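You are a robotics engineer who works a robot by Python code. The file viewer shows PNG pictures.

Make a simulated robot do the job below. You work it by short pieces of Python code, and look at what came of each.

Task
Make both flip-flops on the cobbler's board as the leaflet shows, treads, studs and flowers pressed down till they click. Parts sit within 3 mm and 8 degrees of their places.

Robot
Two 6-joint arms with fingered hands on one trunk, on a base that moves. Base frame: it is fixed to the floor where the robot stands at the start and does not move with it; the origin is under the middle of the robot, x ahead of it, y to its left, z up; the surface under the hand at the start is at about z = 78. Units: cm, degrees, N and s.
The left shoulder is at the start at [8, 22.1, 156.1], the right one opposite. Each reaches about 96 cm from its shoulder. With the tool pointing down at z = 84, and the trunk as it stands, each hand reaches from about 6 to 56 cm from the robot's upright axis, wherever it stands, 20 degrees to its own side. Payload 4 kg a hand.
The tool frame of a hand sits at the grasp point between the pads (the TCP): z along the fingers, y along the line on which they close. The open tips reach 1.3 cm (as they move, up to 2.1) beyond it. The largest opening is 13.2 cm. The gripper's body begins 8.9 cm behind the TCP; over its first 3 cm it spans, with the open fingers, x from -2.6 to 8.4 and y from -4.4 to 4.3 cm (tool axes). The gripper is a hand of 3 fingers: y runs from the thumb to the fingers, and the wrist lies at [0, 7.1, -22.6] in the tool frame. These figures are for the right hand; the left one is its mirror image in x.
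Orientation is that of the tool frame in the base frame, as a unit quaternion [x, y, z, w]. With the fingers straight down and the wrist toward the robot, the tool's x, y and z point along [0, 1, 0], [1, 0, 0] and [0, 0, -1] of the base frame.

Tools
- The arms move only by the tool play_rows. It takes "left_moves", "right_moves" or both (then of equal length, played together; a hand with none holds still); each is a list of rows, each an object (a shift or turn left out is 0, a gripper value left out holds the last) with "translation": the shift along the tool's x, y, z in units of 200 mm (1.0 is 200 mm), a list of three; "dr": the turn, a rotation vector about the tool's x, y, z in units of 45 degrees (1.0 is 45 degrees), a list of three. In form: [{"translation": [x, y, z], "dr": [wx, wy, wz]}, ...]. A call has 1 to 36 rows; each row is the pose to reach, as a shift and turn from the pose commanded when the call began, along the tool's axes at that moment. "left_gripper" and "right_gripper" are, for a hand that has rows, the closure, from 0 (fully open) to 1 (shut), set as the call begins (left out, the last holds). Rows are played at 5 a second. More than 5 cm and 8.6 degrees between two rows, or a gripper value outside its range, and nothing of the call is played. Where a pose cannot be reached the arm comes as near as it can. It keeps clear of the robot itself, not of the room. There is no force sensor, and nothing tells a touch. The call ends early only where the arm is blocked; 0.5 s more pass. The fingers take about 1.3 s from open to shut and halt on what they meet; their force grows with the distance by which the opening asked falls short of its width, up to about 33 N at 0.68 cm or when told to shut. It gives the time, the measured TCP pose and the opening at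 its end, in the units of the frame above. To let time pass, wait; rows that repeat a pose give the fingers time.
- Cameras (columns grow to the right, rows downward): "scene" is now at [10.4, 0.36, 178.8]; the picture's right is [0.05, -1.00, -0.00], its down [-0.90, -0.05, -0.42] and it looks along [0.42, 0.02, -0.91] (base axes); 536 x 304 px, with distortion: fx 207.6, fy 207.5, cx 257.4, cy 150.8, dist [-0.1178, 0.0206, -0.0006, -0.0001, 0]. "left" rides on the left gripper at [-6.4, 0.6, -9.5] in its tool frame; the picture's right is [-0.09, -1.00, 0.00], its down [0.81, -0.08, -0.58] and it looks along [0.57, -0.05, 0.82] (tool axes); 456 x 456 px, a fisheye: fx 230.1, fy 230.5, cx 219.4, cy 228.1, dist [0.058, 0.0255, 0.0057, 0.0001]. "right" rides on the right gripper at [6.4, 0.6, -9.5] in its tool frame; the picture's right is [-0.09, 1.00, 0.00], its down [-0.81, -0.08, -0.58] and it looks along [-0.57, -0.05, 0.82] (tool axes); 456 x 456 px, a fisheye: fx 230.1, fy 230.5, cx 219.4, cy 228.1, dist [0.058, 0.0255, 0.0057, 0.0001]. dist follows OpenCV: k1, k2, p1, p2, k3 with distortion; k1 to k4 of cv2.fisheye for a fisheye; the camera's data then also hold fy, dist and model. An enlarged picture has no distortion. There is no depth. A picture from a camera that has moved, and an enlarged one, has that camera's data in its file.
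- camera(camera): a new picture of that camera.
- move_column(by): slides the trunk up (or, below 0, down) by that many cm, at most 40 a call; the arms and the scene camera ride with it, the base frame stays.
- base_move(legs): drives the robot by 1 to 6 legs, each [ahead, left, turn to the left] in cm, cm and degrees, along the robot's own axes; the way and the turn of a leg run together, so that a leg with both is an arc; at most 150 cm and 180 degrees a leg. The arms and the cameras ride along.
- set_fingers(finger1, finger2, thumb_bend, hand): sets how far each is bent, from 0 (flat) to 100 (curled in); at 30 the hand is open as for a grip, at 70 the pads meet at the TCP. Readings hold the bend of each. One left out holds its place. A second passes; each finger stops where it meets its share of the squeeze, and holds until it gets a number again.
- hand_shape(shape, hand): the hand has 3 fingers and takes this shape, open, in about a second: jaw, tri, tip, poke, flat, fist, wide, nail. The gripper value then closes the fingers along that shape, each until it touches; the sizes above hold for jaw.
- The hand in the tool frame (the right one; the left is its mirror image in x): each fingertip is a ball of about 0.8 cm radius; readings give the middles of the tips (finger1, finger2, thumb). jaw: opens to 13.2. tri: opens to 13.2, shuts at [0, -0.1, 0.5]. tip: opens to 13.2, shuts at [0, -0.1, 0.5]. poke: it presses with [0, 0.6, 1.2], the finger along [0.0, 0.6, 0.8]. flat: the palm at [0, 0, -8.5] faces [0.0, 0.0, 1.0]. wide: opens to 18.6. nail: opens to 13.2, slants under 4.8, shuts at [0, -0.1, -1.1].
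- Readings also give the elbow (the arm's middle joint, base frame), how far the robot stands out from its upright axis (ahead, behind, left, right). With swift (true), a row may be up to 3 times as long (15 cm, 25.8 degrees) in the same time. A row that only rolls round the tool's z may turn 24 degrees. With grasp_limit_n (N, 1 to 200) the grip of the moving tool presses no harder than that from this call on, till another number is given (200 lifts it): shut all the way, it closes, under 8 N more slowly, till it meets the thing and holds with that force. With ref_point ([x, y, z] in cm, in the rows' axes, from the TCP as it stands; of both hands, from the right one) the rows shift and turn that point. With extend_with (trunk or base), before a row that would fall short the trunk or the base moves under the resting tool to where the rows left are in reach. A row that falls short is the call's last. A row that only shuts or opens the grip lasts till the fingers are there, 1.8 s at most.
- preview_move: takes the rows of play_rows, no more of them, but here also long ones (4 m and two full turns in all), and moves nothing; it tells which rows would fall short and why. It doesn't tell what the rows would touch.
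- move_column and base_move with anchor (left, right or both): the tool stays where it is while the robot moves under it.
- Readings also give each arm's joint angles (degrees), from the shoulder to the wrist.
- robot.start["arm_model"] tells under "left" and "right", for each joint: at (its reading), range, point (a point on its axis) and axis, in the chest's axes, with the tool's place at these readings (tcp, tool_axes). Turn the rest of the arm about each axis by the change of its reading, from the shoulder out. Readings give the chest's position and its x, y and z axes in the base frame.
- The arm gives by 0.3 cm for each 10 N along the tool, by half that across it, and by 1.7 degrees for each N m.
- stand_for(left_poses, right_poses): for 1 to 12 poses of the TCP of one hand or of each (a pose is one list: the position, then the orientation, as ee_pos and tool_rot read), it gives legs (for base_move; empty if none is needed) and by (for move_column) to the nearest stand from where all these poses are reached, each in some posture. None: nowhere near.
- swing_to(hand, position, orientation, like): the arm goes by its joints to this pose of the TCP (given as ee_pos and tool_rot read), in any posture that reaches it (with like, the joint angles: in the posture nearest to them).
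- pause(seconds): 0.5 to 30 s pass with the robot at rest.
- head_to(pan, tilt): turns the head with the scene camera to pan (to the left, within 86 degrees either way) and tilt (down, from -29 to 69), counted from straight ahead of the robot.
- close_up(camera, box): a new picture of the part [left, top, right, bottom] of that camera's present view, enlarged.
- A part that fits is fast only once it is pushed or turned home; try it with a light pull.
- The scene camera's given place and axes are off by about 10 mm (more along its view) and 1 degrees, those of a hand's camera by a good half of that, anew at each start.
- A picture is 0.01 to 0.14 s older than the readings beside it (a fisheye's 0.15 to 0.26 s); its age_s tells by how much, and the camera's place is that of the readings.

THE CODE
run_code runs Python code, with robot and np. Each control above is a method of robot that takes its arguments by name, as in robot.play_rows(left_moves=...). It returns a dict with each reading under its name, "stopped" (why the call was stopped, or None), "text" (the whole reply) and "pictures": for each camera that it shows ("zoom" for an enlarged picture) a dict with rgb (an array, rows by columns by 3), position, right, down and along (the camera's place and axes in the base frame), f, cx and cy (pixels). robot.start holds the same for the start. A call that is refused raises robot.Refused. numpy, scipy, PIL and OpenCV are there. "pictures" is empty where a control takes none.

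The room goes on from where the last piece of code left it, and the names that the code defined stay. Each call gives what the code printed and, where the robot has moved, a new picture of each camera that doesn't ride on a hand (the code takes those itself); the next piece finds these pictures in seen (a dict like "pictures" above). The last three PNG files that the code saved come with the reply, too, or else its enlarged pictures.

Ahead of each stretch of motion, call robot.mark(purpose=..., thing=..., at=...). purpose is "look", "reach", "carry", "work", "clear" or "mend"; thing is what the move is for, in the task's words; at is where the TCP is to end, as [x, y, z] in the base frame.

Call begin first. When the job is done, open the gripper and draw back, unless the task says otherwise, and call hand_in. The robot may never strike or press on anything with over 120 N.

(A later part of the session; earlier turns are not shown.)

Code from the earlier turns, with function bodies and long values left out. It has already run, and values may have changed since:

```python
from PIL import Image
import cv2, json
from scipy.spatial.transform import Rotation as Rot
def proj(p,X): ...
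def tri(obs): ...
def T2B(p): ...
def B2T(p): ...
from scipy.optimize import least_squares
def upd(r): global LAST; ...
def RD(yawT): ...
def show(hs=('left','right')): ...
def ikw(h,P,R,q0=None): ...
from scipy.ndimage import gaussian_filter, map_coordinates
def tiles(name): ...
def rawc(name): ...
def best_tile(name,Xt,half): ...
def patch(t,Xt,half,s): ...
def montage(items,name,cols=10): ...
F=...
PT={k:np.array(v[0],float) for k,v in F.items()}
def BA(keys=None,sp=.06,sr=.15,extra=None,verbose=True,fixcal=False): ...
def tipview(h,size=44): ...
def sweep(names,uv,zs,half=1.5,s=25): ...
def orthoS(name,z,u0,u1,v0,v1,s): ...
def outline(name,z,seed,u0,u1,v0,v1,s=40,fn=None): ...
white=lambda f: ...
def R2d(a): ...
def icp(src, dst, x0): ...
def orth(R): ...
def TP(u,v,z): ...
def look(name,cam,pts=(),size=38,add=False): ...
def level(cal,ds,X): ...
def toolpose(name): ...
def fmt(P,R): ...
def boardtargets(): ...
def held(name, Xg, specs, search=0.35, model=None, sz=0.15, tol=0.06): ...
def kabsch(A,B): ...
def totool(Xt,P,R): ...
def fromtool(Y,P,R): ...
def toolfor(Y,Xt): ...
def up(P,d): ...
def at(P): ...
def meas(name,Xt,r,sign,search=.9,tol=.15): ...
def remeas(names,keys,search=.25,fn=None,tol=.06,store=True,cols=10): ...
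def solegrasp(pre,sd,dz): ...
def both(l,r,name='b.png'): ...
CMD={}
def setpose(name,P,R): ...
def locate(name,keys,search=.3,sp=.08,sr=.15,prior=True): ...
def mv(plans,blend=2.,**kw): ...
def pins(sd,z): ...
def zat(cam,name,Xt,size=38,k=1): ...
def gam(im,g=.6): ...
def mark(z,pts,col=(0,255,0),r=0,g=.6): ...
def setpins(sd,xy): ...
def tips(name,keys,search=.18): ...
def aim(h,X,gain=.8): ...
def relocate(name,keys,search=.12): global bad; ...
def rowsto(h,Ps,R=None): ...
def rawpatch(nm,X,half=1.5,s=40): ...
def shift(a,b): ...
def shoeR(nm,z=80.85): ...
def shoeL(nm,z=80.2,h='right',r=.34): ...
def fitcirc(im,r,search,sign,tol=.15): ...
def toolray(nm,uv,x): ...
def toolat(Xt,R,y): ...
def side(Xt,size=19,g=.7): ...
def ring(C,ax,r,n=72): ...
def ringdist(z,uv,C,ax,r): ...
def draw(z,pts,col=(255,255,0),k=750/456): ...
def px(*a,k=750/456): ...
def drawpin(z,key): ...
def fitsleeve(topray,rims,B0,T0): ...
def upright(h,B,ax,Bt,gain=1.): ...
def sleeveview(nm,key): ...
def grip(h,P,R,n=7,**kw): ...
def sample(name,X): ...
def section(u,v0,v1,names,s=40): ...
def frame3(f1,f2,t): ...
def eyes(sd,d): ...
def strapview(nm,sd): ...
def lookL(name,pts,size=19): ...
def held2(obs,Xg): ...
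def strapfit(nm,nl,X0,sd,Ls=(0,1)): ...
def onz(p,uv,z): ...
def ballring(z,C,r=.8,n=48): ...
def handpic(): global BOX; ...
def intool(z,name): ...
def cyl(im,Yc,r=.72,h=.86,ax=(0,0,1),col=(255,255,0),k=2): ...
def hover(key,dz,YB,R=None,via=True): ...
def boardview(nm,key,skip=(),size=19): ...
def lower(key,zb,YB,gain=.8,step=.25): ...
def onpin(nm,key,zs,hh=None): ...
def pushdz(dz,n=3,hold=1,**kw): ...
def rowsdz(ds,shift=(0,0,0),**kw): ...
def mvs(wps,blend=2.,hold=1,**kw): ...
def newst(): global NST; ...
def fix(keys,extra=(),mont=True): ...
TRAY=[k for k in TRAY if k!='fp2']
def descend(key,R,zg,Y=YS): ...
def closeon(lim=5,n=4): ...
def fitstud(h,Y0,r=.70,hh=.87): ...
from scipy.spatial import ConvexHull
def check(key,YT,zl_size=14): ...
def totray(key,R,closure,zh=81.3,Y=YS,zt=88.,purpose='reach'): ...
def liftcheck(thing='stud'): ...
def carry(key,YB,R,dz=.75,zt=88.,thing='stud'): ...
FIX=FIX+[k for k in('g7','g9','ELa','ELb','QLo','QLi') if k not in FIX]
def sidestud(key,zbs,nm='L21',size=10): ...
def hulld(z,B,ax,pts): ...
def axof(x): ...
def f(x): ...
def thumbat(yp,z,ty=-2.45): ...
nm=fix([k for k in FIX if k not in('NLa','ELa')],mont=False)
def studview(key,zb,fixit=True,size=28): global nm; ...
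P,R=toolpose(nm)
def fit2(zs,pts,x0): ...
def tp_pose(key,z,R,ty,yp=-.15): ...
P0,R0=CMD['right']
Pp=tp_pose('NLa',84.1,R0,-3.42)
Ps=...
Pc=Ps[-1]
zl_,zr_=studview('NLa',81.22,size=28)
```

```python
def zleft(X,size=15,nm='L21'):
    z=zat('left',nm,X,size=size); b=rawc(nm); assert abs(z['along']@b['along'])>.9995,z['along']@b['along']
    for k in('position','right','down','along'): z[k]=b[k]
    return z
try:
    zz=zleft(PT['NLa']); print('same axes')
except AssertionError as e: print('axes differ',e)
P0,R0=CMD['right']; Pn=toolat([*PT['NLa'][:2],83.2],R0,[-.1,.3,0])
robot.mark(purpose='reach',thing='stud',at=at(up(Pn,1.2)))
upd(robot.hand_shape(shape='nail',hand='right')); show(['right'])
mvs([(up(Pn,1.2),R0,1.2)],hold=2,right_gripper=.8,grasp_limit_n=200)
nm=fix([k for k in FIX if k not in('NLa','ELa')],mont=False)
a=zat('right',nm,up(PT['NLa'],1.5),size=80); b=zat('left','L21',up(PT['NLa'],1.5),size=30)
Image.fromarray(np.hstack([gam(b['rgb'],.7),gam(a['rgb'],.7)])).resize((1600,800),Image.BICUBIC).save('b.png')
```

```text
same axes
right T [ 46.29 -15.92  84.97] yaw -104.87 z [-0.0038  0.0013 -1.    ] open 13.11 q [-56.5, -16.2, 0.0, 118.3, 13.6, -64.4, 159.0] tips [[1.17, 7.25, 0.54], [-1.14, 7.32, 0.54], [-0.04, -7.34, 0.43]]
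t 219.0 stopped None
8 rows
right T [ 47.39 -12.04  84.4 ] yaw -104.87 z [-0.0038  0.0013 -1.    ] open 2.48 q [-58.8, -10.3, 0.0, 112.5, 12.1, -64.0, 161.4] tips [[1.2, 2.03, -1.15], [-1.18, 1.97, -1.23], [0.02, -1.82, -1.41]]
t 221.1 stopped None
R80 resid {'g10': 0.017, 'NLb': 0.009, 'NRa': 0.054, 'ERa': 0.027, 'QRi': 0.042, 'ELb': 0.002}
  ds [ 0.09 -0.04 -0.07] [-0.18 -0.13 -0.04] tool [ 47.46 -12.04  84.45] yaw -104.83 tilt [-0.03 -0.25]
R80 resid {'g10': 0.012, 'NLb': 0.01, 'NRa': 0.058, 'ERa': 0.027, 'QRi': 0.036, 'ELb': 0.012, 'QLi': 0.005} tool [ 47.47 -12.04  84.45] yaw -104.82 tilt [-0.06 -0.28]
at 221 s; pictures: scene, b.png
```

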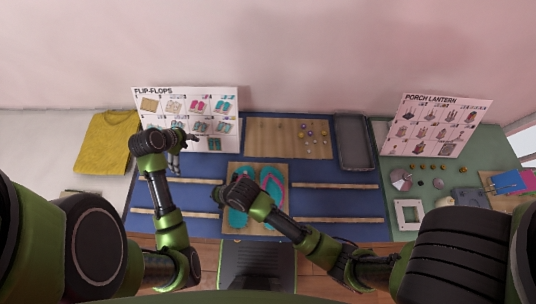

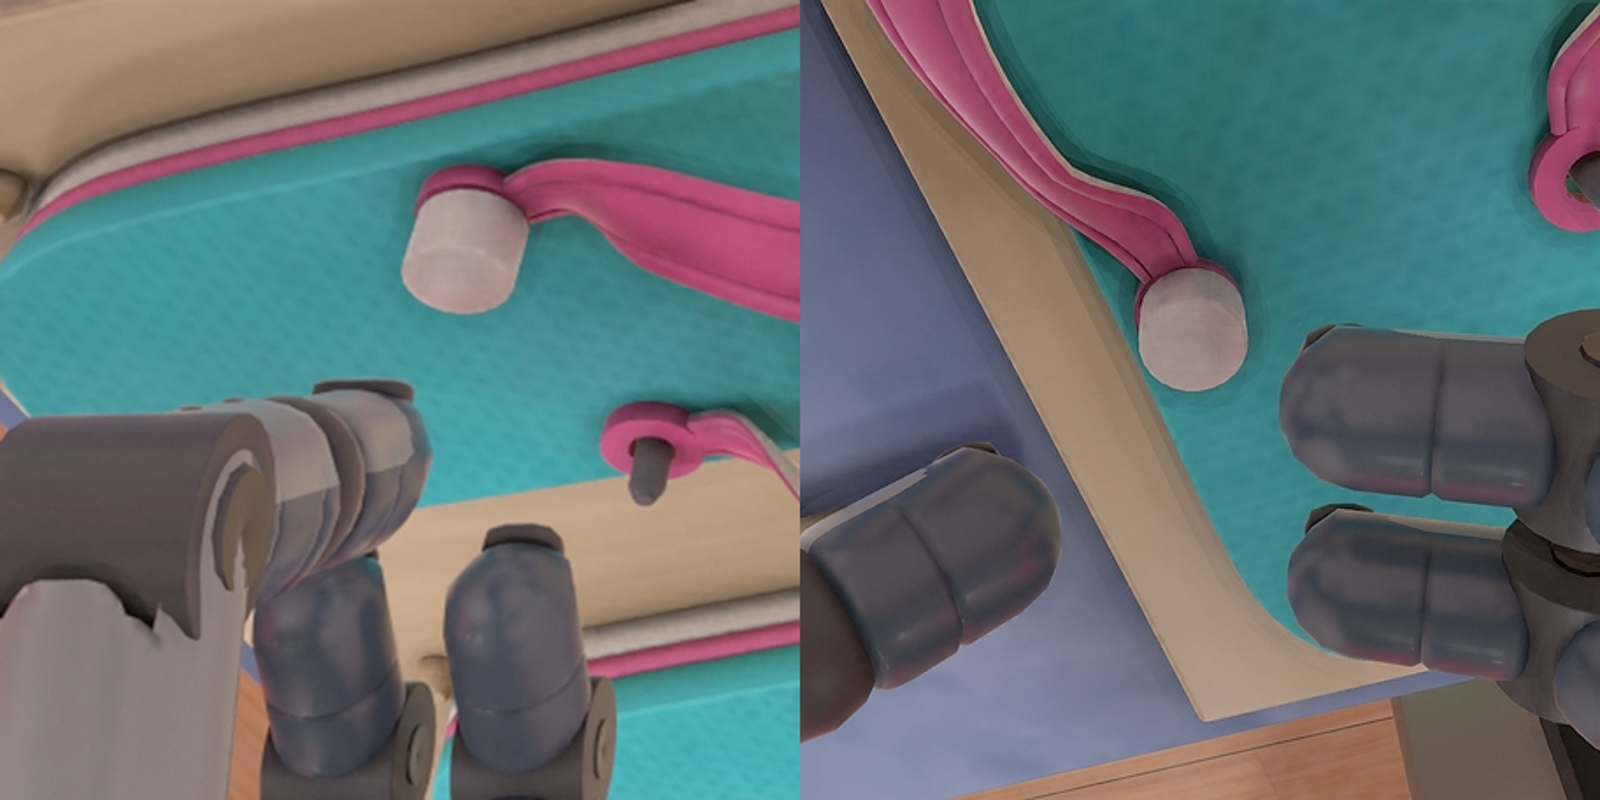

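```python
P,R=toolpose(nm); ZZ={}
for i,(lab,tp) in enumerate((('f1',[1.2,1.7,-.4]),('th',[0,-1.5,-.6]),('f2',[-1.2,1.7,-.4]))):
    C=B2T(P+R@np.array(tp)); ZZ[lab,'r']=zat('right',nm,C,size=38); ZZ[lab,'l']=zleft(C,size=19)
its=[(k[0]+k[1],cv2.resize(gam(z['rgb'],.55),(600,600),interpolation=cv2.INTER_CUBIC)) for k,z in sorted(ZZ.items(),key=lambda x:(x[0][1],x[0][0]))]
montage(its,'a.png',3)
m=meas(nm,[*PT['NLa'][:2],82.1],.7,0,search=.3,tol=.05); ml=None
print(m['X'].round(2))
```

```text
Traceback (most recent call last):
  File "code143", line 7, in <module>
    print(m['X'].round(2))
          ~^^^^^
TypeError: 'NoneType' object is not subscriptable
at 221 s; pictures: a.png
```

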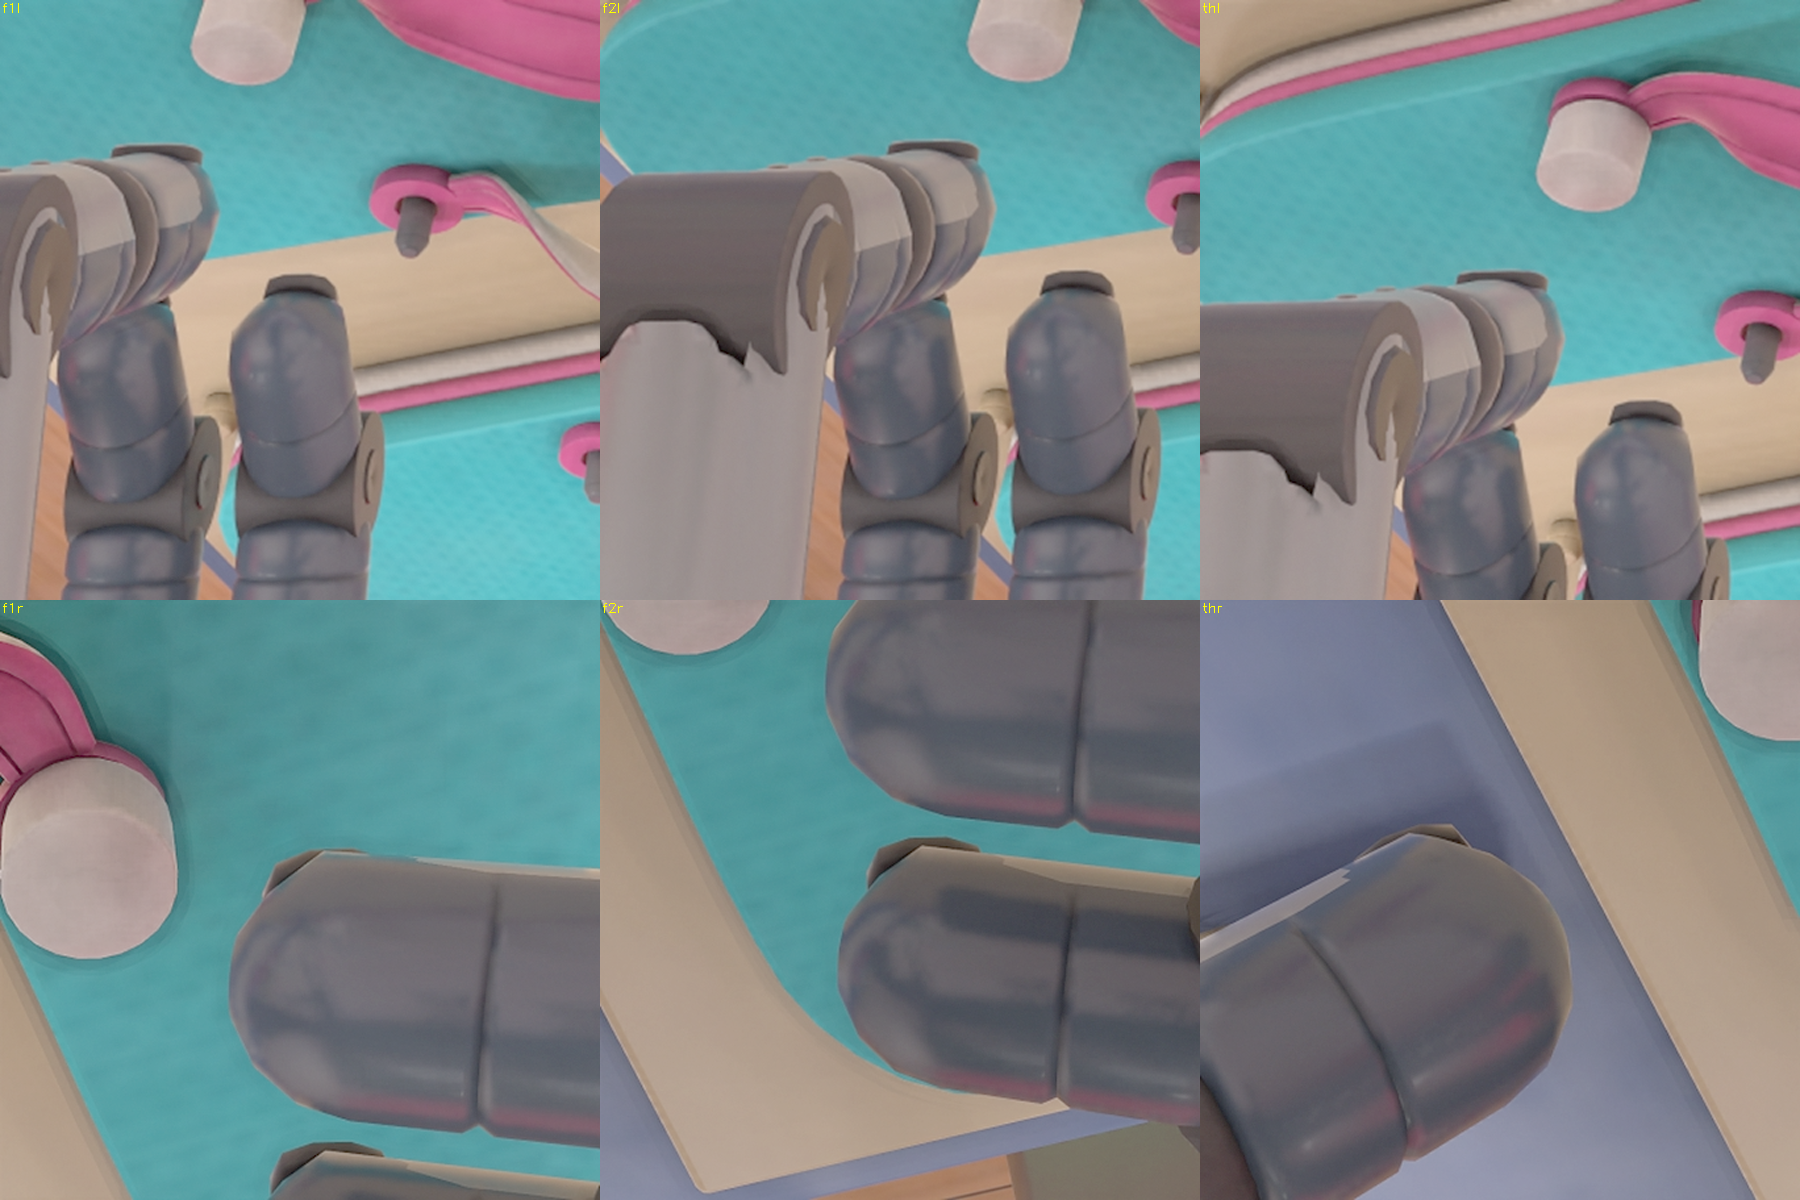

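```python
k=600/456
for lab,a,b in(('f1',(278,262),(327,276)),('f1',(270,275),(335,287)),('th',(253,225),(346,273)),('th',(268,246),(347,285))):
    X,e=tri([(ZZ[lab,'r'],px(*a,k=k)),(ZZ[lab,'l'],px(*b,k=k))]); print(lab,((X-P)@R).round(2),np.round(e,3))
out=[]
for lab,tp,rr in(('f1',[1.2,2.0,-1.19],.8),('th',[0,-1.82,-1.41],.85)):
    for c in 'rl':
        z=ZZ[lab,c]; z.pop('big',None); draw(z,ballring(z,P+R@np.array(tp),rr),(0,255,0)); out.append(cv2.resize(z['big'],(450,450),interpolation=cv2.INTER_AREA))
Image.fromarray(np.hstack(out)).save('b.png')
```

```text
f1 [ 1.43  1.65 -0.26] [0.012 0.012]
f1 [ 1.55  1.57 -0.5 ] [0.046 0.046]
th [ 0.53 -1.77 -0.55] [0.026 0.026]
th [ 0.51 -1.66 -0.68] [0.022 0.022]
at 221 s; pictures: b.png
```

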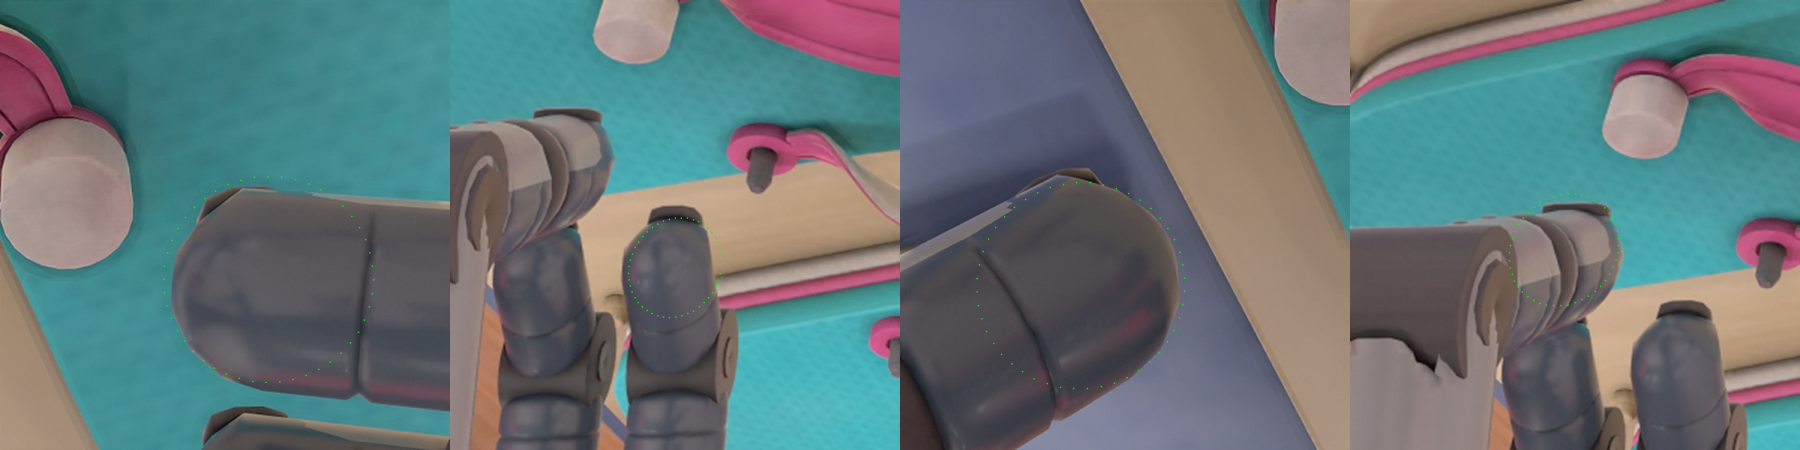

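```python
look(nm,'right',[[*PT['NLa'][:2],82.1]],add=True); m=meas(nm,[*PT['NLa'][:2],82.11],.7,0,search=.3,tol=.05); print(m['X'].round(2),m['r'])
PT['TLa']=m['X'].copy(); F['TLa']=(None,.7,0)
RN=RD(-105)@Rot.from_rotvec([np.radians(-5),0,0]).as_matrix(); YN=np.array([-.1,.35,-1.2])
Pg=toolat(up(PT['TLa'],.02),RN,YN); print(ikw('right',Pg,RN))
robot.mark(purpose='reach',thing='stud',at=at(Pg))
mvs([(up(Pg,.6),RN,1.2),(Pg,RN,.5)],hold=0,blend=.5)
robot.mark(purpose='work',thing='stud',at=at(up(Pg,.3)))
closeon(lim=3,n=5)
nm=fix([k for k in FIX if k not in('NLa','ELa')],mont=False)
print('stud top in tool',totool(PT['TLa'],*CMD['right']).round(2))
a0=zat('right',nm,PT['TLa'],size=45); b0=zleft(PT['NLa'],size=15)
Image.fromarray(np.hstack([gam(b0['rgb'],.7),gam(a0['rgb'],.7)])).resize((1600,800),Image.BICUBIC).save('b.png')
```

```text
[ 47.24 -12.39  82.11] 0.7146446708621464
(array([-58.99196081,  -7.48044679,   0.        , 104.63355584,
        10.70230122, -63.73787773, 161.55489355]), np.float64(2.577036624873129e-12))
6 rows
right T [ 47.18 -12.07  80.96] yaw -104.86 z [-0.0195 -0.08   -0.9966] open 2.59 q [-60.0, -8.1, 0.0, 105.6, 10.1, -63.5, 162.4] tips [[1.23, 2.08, -1.04], [-1.21, 2.06, -1.12], [-0.02, -2.16, -1.13]]
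t 222.7 stopped None
right T [ 47.19 -12.06  80.93] yaw -104.86 z [-0.0195 -0.08   -0.9966] open 0.57 q [-60.0, -8.1, 0.0, 105.5, 10.1, -63.4, 162.4] tips [[1.21, 1.06, -1.12], [-1.24, 1.0, -1.13], [-0.04, -1.1, -1.26]]
t 224.7 stopped None
R81 resid {'g10': 0.024, 'NLb': 0.025, 'NRa': 0.023, 'ERa': 0.002, 'ELb': 0.022, 'QLo': 0.009}
  ds [ 0.08  0.01 -0.19] [-0.12 -0.02 -0.17] tool [ 47.22 -12.19  80.89] yaw -104.99 tilt [-1.14 -4.7 ]
R81 resid {'g10': 0.014, 'NLb': 0.028, 'NRa': 0.021, 'ERa': 0.016, 'ELb': 0.016} tool [ 47.21 -12.2   80.88] yaw -104.95 tilt [-1.06 -4.74]
stud top in tool [ 0.08  0.28 -1.21]
at 225 s; pictures: scene, b.png
```

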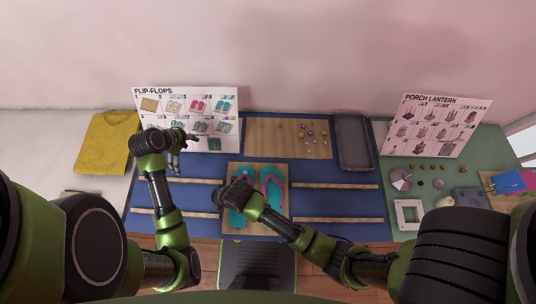

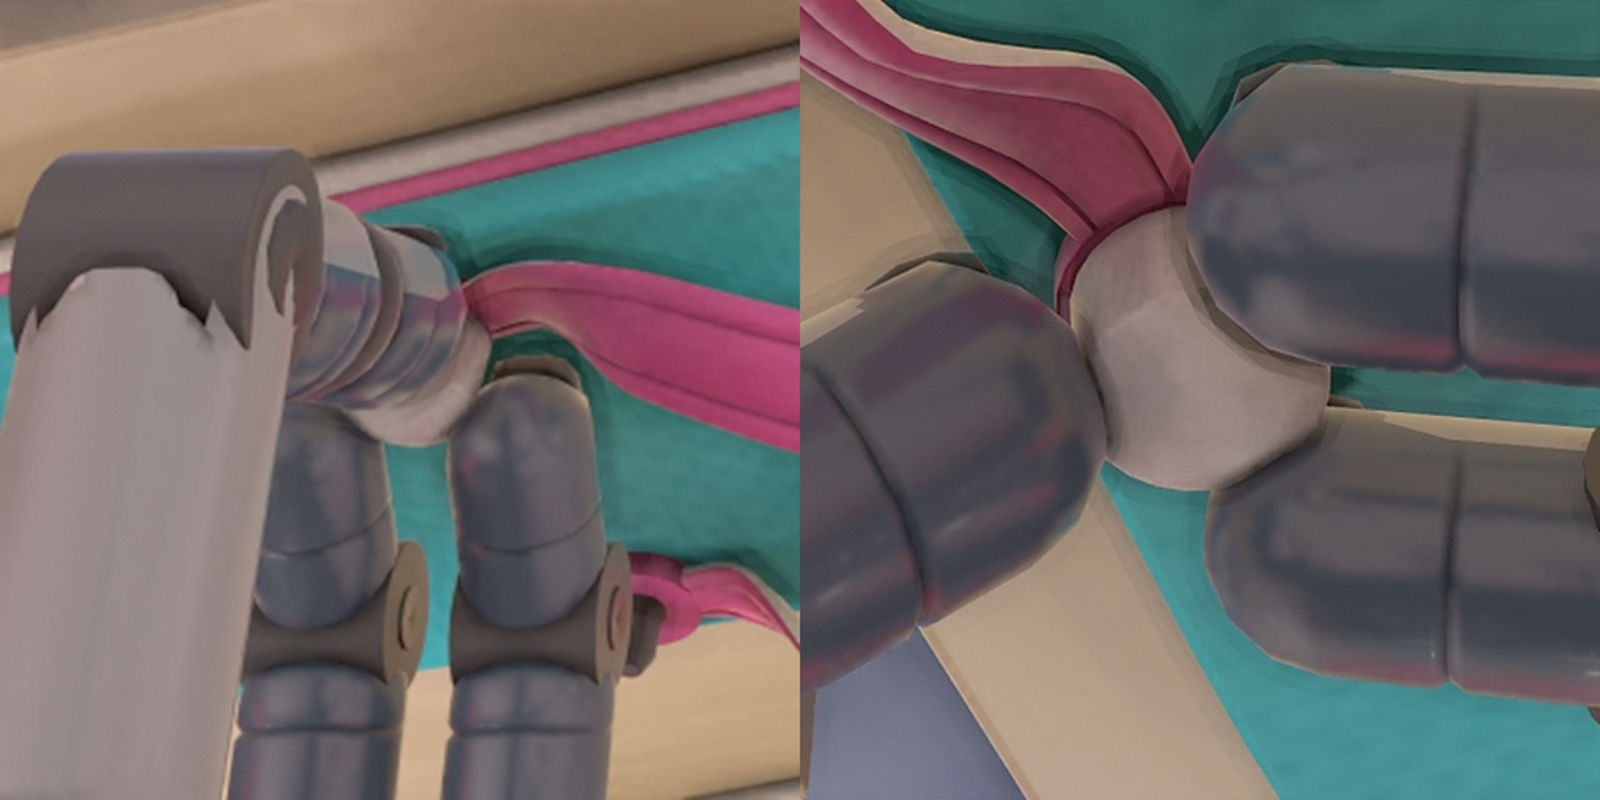

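```python
rowsdz([.15,.3,.42,.42,.42])
nm=fix([k for k in FIX if k not in('NLa','ELa')],mont=False)
a1=zat('right',nm,PT['TLa'],size=45); b1=zleft(PT['NLa'],size=15)
for z in(a1,b1): draw(z,ring(PT['TLa'],[0,0,1],.7,36)); draw(z,ring(up(PT['TLa'],-.87),[0,0,1],.7,36),(0,255,0))
Image.fromarray(np.hstack([b1['big'],a1['big']])).save('b.png')
```

```text
right T [ 47.2  -12.07  81.27] yaw -104.86 z [-0.0195 -0.08   -0.9966] open 0.49 q [-60.0, -8.1, 0.0, 106.1, 10.0, -64.1, 162.6] tips [[1.22, 1.07, -1.1], [-1.24, 1.0, -1.13], [-0.05, -0.97, -1.4]]
t 225.8 stopped None
R82 resid {'g10': 0.007, 'NLb': 0.029, 'NRa': 0.018, 'ERa': 0.018, 'g9': 0.094, 'ELb': 0.012}
  ds [-0.01 -0.1  -0.13] [-0.05 -0.26 -0.03] tool [ 47.24 -12.15  81.26] yaw -104.95 tilt [-0.97 -4.7 ]
R82 resid {'g10': 0.006, 'NLb': 0.027, 'NRa': 0.015, 'ERa': 0.021, 'g9': 0.104, 'ELb': 0.014} tool [ 47.23 -12.16  81.24] yaw -104.97 tilt [-0.92 -4.76]
at 226 s; pictures: scene, b.png
```

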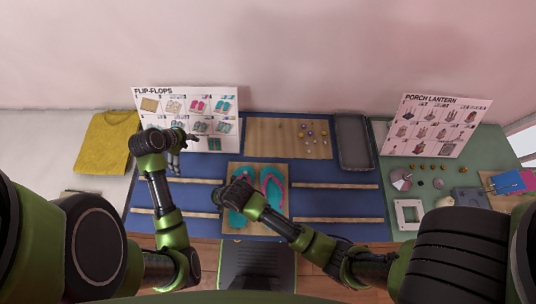

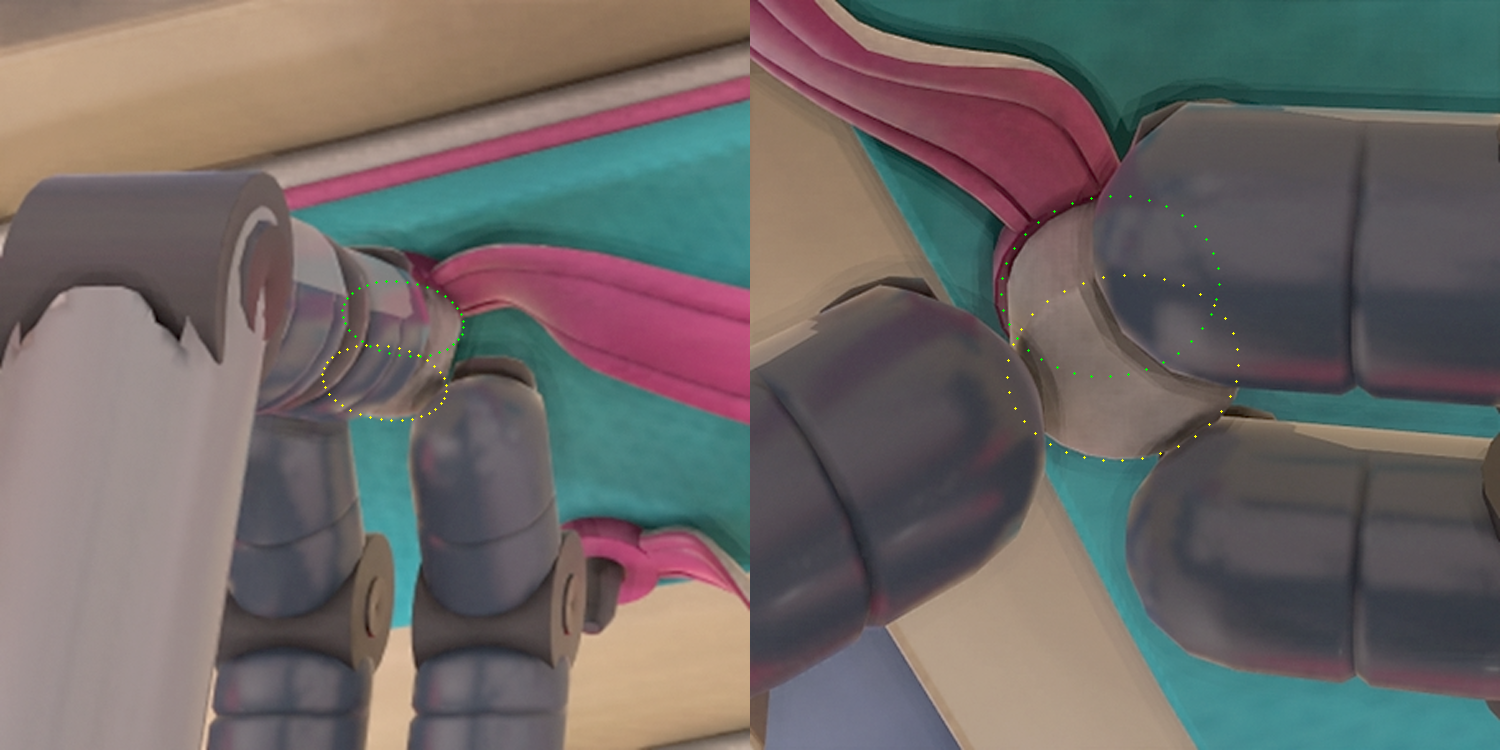

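```python
FIX=[k for k in FIX if k not in('NLa','ELa','g9','g7')]+['TLa']
def RNail(yaw,roll=-3): return RD(yaw)@Rot.from_rotvec([np.radians(roll),0,0]).as_matrix()
RN=RNail(-105); YN=np.array([-.03,.3,-1.05])
def totray(key,R,closure,dz=1.6,Y=None,zt=86.5,purpose='reach'):
    Y=YN if Y is None else Y
    P0,R0=CMD['right']; Ph=toolat(up(PT[key],dz),R,Y)
    robot.mark(purpose=purpose,thing='stud' if key[0]=='s' else 'flower',at=at(Ph))
    w=[]
    if P0[2]<zt-.3: w+=[(up(P0,.35),R0,.35),(np.array([P0[0],P0[1],max(zt,P0[2]+1.5)]),R0,2.5)]
    w+=[(np.array([*(P0*.45+Ph*.55)[:2],max(zt,P0[2])]),R,4.5),(np.array([Ph[0],Ph[1],Ph[2]+3.5]),R,4.),(up(Ph,.4),R,1.7),(Ph,R,.3)]
    mvs(w,blend=2.,right_gripper=closure,grasp_limit_n=200)
    nm=fix(TRAY); m=meas(nm,PT[key],*F[key][1:],search=.4,tol=.05); print(key,(m['X']-PT[key]).round(2),m['ok'],'in tool',totool(PT[key],*CMD['right']).round(2)); return nm
nm=totray('s2',RN,.81)
z=zat('right',nm,PT['s2'],size=100); Image.fromarray(gam(z['rgb'],.75)).resize((700,700),Image.BICUBIC).save('b.png')
```

```text
21 rows
right T [ 72.83 -44.2   79.84] yaw -105.09 z [-0.0191 -0.0484 -0.9986] open 2.51 q [5.4, 6.7, 0.0, 87.3, 36.5, -88.0, 99.8] tips [[1.12, 2.01, -0.91], [-1.17, 1.99, -1.17], [-0.02, -2.24, -1.2]]
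t 230.8 stopped None
R83 resid {'s2': 0.009, 's4': 0.006, 's5': 0.026, 's6': 0.024, 'fy1': 0.009, 'fp2': 0.027}
  ds [ 0.01 -0.14  0.04] [ 0.13 -0.16  0.08] tool [ 72.89 -44.34  80.01] yaw -105.09 tilt [-0.92 -2.83]
R83 resid {'s2': 0.005, 's4': 0.006, 's5': 0.018, 's6': 0.025, 'fy1': 0.008, 'fp2': 0.023} tool [ 72.89 -44.34  80.01] yaw -105.11 tilt [-0.93 -2.76]
s2 [ 0. -0.  0.] True in tool [-0.01  0.13  0.58]
at 231 s; pictures: scene, m.png, b.png
```

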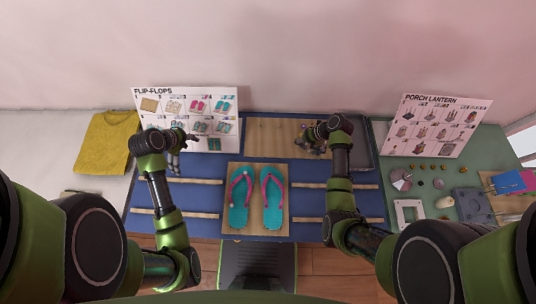

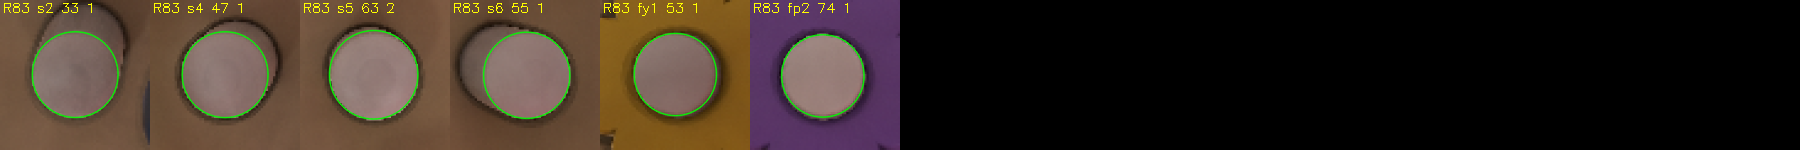

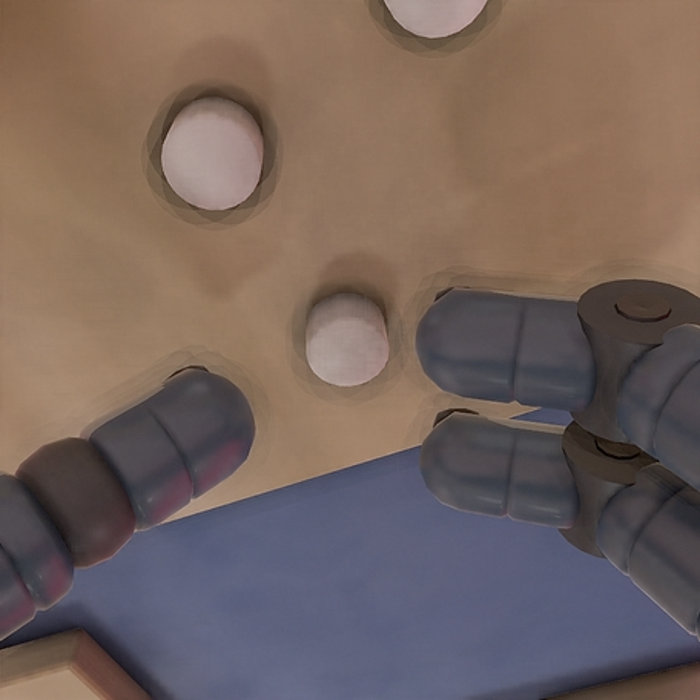

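```python
def descend(key,R,Y):
    Pg=toolat(PT[key],R,Y); robot.mark(purpose='reach',thing='stud' if key[0]=='s' else 'flower',at=at(Pg))
    P0,R0=CMD['right']; Ps=[P0+(Pg-P0)*np.array([min(1,s*1.6),min(1,s*1.6),s]) for s in(.25,.6,.88,1.)]
    upd(robot.play_rows(right_moves=rowsto('right',Ps,R))); CMD['right']=(Pg,R); show(['right'])
descend('s2',RN,[-.03,.3,-1.12]); Pc=CMD['right']
closeon(lim=3,n=5)
TRAY.remove('s2')
nm=fix(TRAY,mont=False); print('deficit',B2T(CMD['right'][0]-Pc[0]).round(2))
P,R=toolpose(nm); uv=proj(rawc(nm),P+R@np.array([0,.3,-.8])); BOX=[round(uv[0]-42),round(uv[1]-42),round(uv[0]+42),round(uv[1]+42)]
h0=handpic(); HC=intool(h0,nm)
def fitstud(h,Y0,ax,r=.70,hh=.87):
    im=gaussian_filter(h['rgb'].astype(float),(1.2,1.2,0)); ax=np.array(ax,float); Y0=np.array(Y0,float)
    c=proj(HC,Y0).astype(int); ref=np.percentile(im[c[1]-8:c[1]+30,c[0]-25:c[0]+10].mean(2),70)
    fing=((im[...,2]>im[...,0]*.93)&(im[...,1]<im[...,0]*1.3)&(im.mean(2)<ref*.72))
    fing=cv2.dilate(fing.astype(np.uint8),np.ones((7,7),np.uint8))>0
    def sc(Y):
        q=np.vstack([proj(HC,ring(Y,ax,r,120)),proj(HC,ring(Y+hh*ax,ax,r,120))]); H=q[ConvexHull(q).vertices]; n=H-H.mean(0); n/=np.linalg.norm(n,axis=1,keepdims=True)
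        g=lambda p:np.stack([map_coordinates(im[...,c],[p[:,1],p[:,0]],order=1) for c in range(3)],-1)
        a=g(H-2*n); b=g(H+2*n); ok=~(fing[(H[:,1]+2*n[:,1]).astype(int),(H[:,0]+2*n[:,0]).astype(int)]|fing[(H[:,1]-2*n[:,1]).astype(int),(H[:,0]-2*n[:,0]).astype(int)])
        white=(np.abs(a[:,1]-a[:,2])<.13*a[:,1])&(a[:,0]>a[:,1]*.98)&(a[:,0]<a[:,1]*1.4)
        return (np.minimum(np.linalg.norm(a-b,axis=1),35)*ok*white).sum()
    best=max(((sc(Y0+[dx,dy,0]),dx,dy) for dx in np.arange(-.2,.21,.025) for dy in np.arange(-.3,.31,.025)))
    return Y0+[best[1],best[2],0]
AX=np.array([0,0,-1.])@R
Y0=totool(PT['s2'],P,R); Yg=fitstud(h0,Y0,AX); print(Y0.round(2),Yg.round(2))
Image.fromarray(cyl(h0['rgb'],Yg,ax=AX)).save('b.png')
```

```text
right T [ 72.91 -44.23  78.5 ] yaw -105.10 z [-0.0128 -0.0485 -0.9987] open 2.52 q [5.3, 7.0, 0.0, 84.4, 36.8, -85.7, 98.2] tips [[1.12, 2.01, -0.91], [-1.17, 1.99, -1.17], [-0.01, -2.15, -1.32]]
t 231.9 stopped None
right T [ 72.95 -44.08  78.35] yaw -105.20 z [-0.0166 -0.0471 -0.9988] open 0.6 q [5.3, 7.0, 0.0, 84.3, 36.8, -85.6, 98.1] tips [[1.2, 0.85, -1.07], [-1.21, 0.86, -1.16], [0.04, -1.22, -1.23]]
t 233.8 stopped None
R84 resid {'s4': 0.002, 's5': 0.041, 's6': 0.016, 'fy1': 0.013}
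  ds [0.05 0.01 0.05] [ 0.05 -0.04  0.04] tool [ 73.03 -44.15  78.39] yaw -105.03 tilt [-0.71 -2.68]
R84 resid {'s4': 0.004, 's5': 0.025, 's6': 0.028, 'fy1': 0.01, 'fp2': 0.025} tool [ 73.04 -44.15  78.41] yaw -105.06 tilt [-0.69 -2.61]
deficit [0.11 0.12 0.1 ]
[-0.1   0.43 -1.01] [-0.08  0.13 -1.01]
at 234 s; pictures: scene, b.png
```

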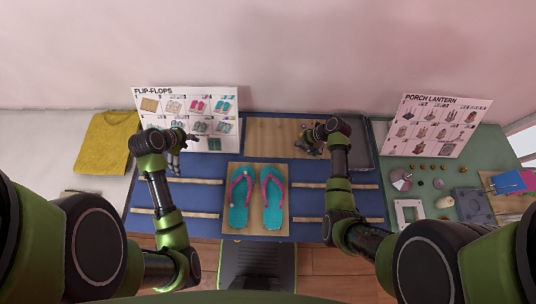

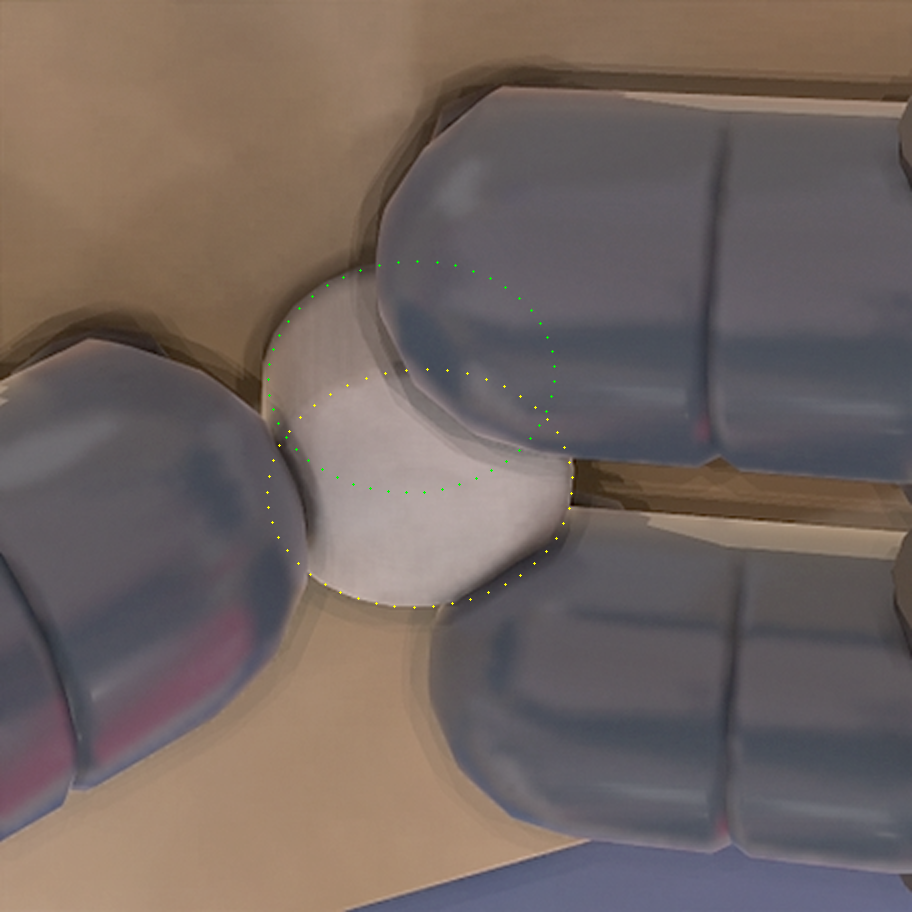

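```python
CMD['right']=(up(CMD['right'][0],-.08),CMD['right'][1])
robot.mark(purpose='carry',thing='stud',at=at(up(CMD['right'][0],1.4)))
rowsdz([.1,.35,.8,1.25,1.4],right_gripper=1.,grasp_limit_n=1.5); h1=handpic()
Y1=fitstud(h1,Yg,AX); print(Yg.round(2),Y1.round(2))
Image.fromarray(np.hstack([cyl(h0['rgb'],Yg,ax=AX),cyl(h1['rgb'],Yg,ax=AX)])).save('a.png')
```

```text
right T [ 72.89 -44.14  79.54] yaw -105.09 z [-0.0191 -0.0484 -0.9986] open 0.54 q [5.3, 6.8, 0.0, 86.6, 36.5, -87.3, 99.4] tips [[1.19, 0.9, -0.99], [-1.21, 0.86, -1.16], [-0.04, -1.32, -1.17]]
t 235.2 stopped None
[-0.08  0.13 -1.01] [ 0.07  0.03 -1.01]
at 235 s; pictures: scene, a.png
```

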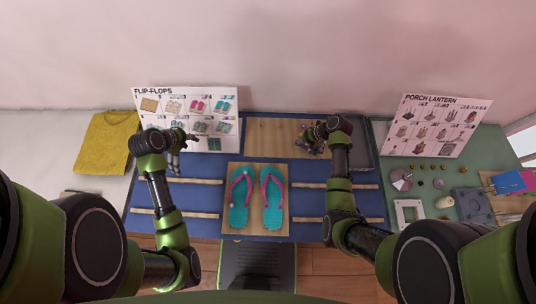

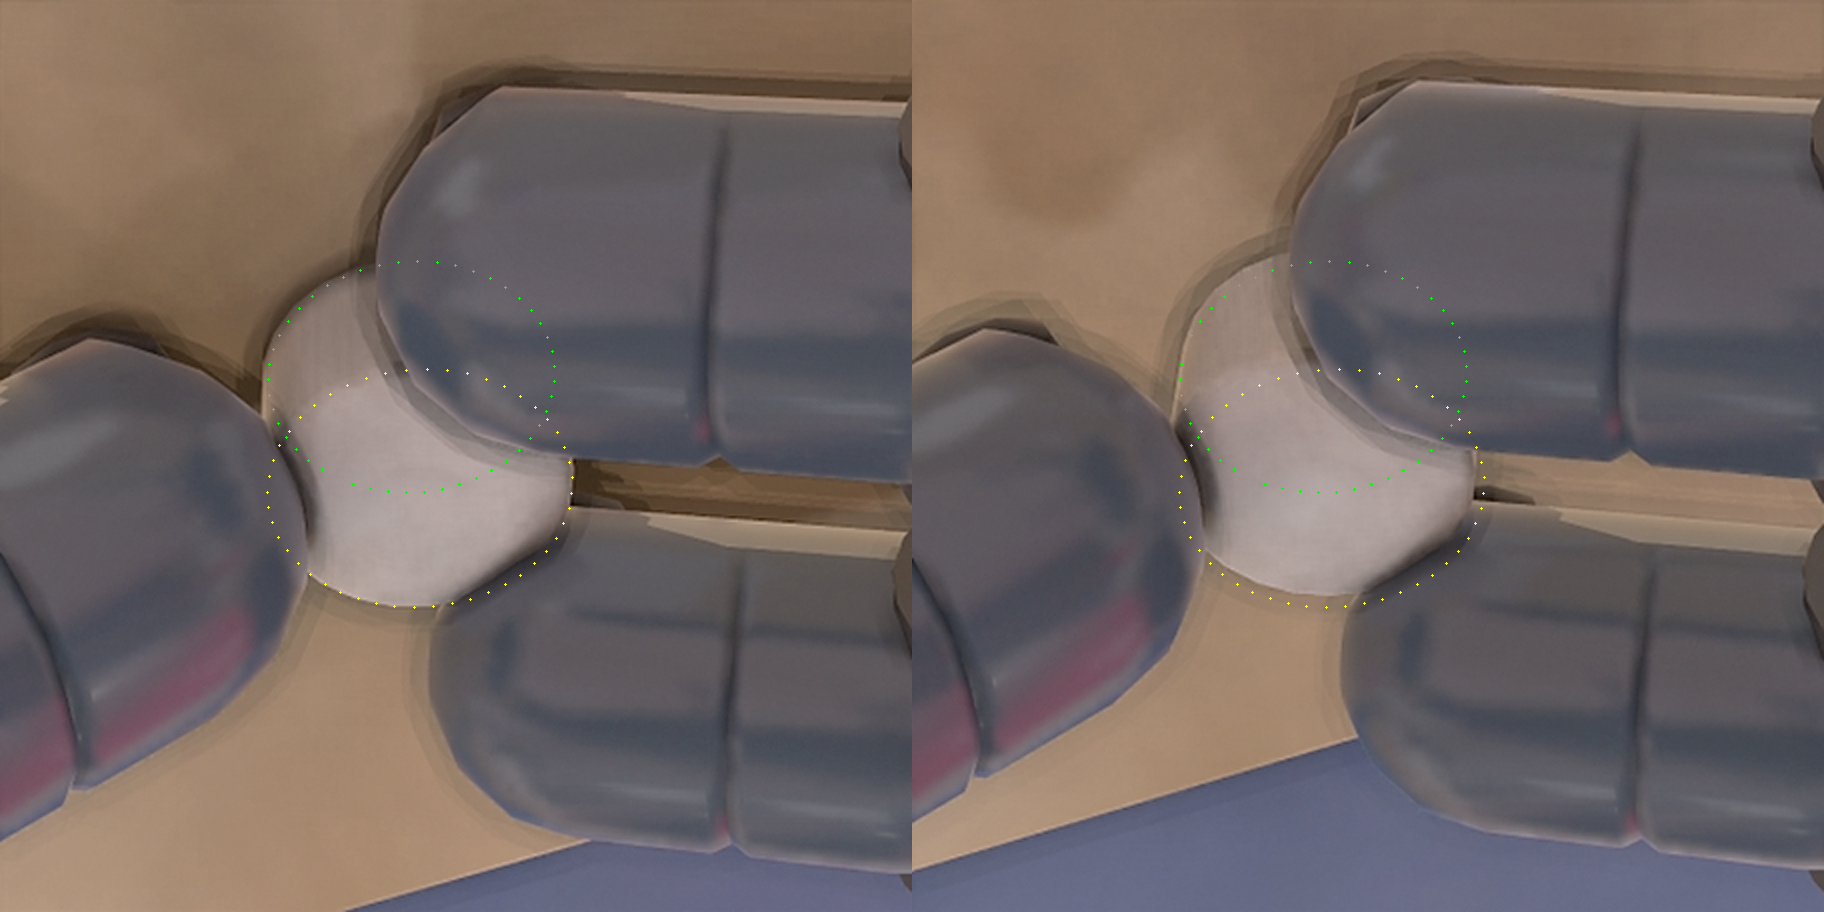

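```python
def fitstud(h,Y0,ax,r=.70,hh=.87,vis=False):
    im=gaussian_filter(h['rgb'].astype(float),(1.,1.,0)); Y0=np.array(Y0,float); t0=np.array(ax[:2])/ax[2]
    stud=(im[...,0]>im[...,2]*1.02)&(im[...,0]<im[...,1]*1.28)&(im[...,1]<im[...,2]*1.13)&(im[...,0]>im[...,1])
    fing=(im[...,2]>im[...,0]*.985)&(im[...,1]<im[...,0]*1.25)&(im[...,2]<im[...,0]*1.3)
    fing=cv2.morphologyEx(fing.astype(np.uint8),cv2.MORPH_OPEN,np.ones((5,5),np.uint8)); fing=cv2.dilate(fing,np.ones((13,13),np.uint8))>0
    def sil(x):
        Y=np.array([x[0],x[1],Y0[2]]); a=axof(x[2:]); q=np.vstack([proj(HC,ring(Y,a,r,120)),proj(HC,ring(Y+hh*a,a,r,120))]); return q,ConvexHull(q)
    x=np.r_[Y0[:2],t0]; xs=x.copy()
    for rng in(22,9,5):
        q,H=sil(x); V=q[H.vertices]; V=np.vstack([a+(b-a)*np.linspace(0,1,max(1,int(np.linalg.norm(b-a)/4)),endpoint=False)[:,None] for a,b in zip(V,np.roll(V,-1,0))]); n=V-V.mean(0); n/=np.linalg.norm(n,axis=1,keepdims=True); pts=[]
        s=np.arange(-rng-3,rng+3.1,.5)
        for v,nn in zip(V,n):
            L=v+s[:,None]*nn; c=np.stack([map_coordinates(im[...,k],[L[:,1],L[:,0]],order=1) for k in range(3)],-1); ch=np.log(c+5); ch=np.c_[ch-ch.mean(1,keepdims=True),.25*ch.mean(1)]
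            g=np.linalg.norm(ch[6:]-ch[:-6],axis=1); Li=L.round().astype(int); okk=stud[Li[:-6,1],Li[:-6,0]]&~stud[Li[6:,1],Li[6:,0]]&~fing[Li[3:-3,1],Li[3:-3,0]]&~fing[Li[6:,1],Li[6:,0]]
            if (g*okk).max()>.08: pts.append(L[3+np.argmax(g*okk)])
        pts=np.array(pts); sc=HC['f']/np.linalg.norm(Y0-HC['position'])
        def f(x):
            q,H=sil(x); d=(pts@H.equations[:,:2].T+H.equations[:,2]).max(1)/sc; return np.r_[d/.015,(x[2:]-t0)/[.015,.05],(x[:2]-xs[:2])/.3]
        x=least_squares(f,x,loss='cauchy',diff_step=1e-4,x_scale=.05).x
    Y=np.array([x[0],x[1],Y0[2]]); a=axof(x[2:]); v=cyl(h['rgb'],Y,ax=a)
    for p in pts: cv2.circle(v,tuple(((p+.5)*2-.5).round().astype(int)),2,(255,0,0),-1)
    print('stud top',Y.round(2),'axis deg',np.degrees(x[2:]).round(1),len(pts),'pts'); return Y,a,v
Ya,aa,va=fitstud(h0,[-.1,.2,-1.01],AX); Y1,A1,vb=fitstud(h1,[-.1,.15,-.93],AX)
Image.fromarray(np.hstack([va,vb])).save('a.png')
```

```text
stud top [-0.07  0.14 -1.01] axis deg [-0.  -5.1] 37 pts
stud top [-0.08  0.1  -0.93] axis deg [0.  0.9] 29 pts
at 235 s; pictures: a.png
```

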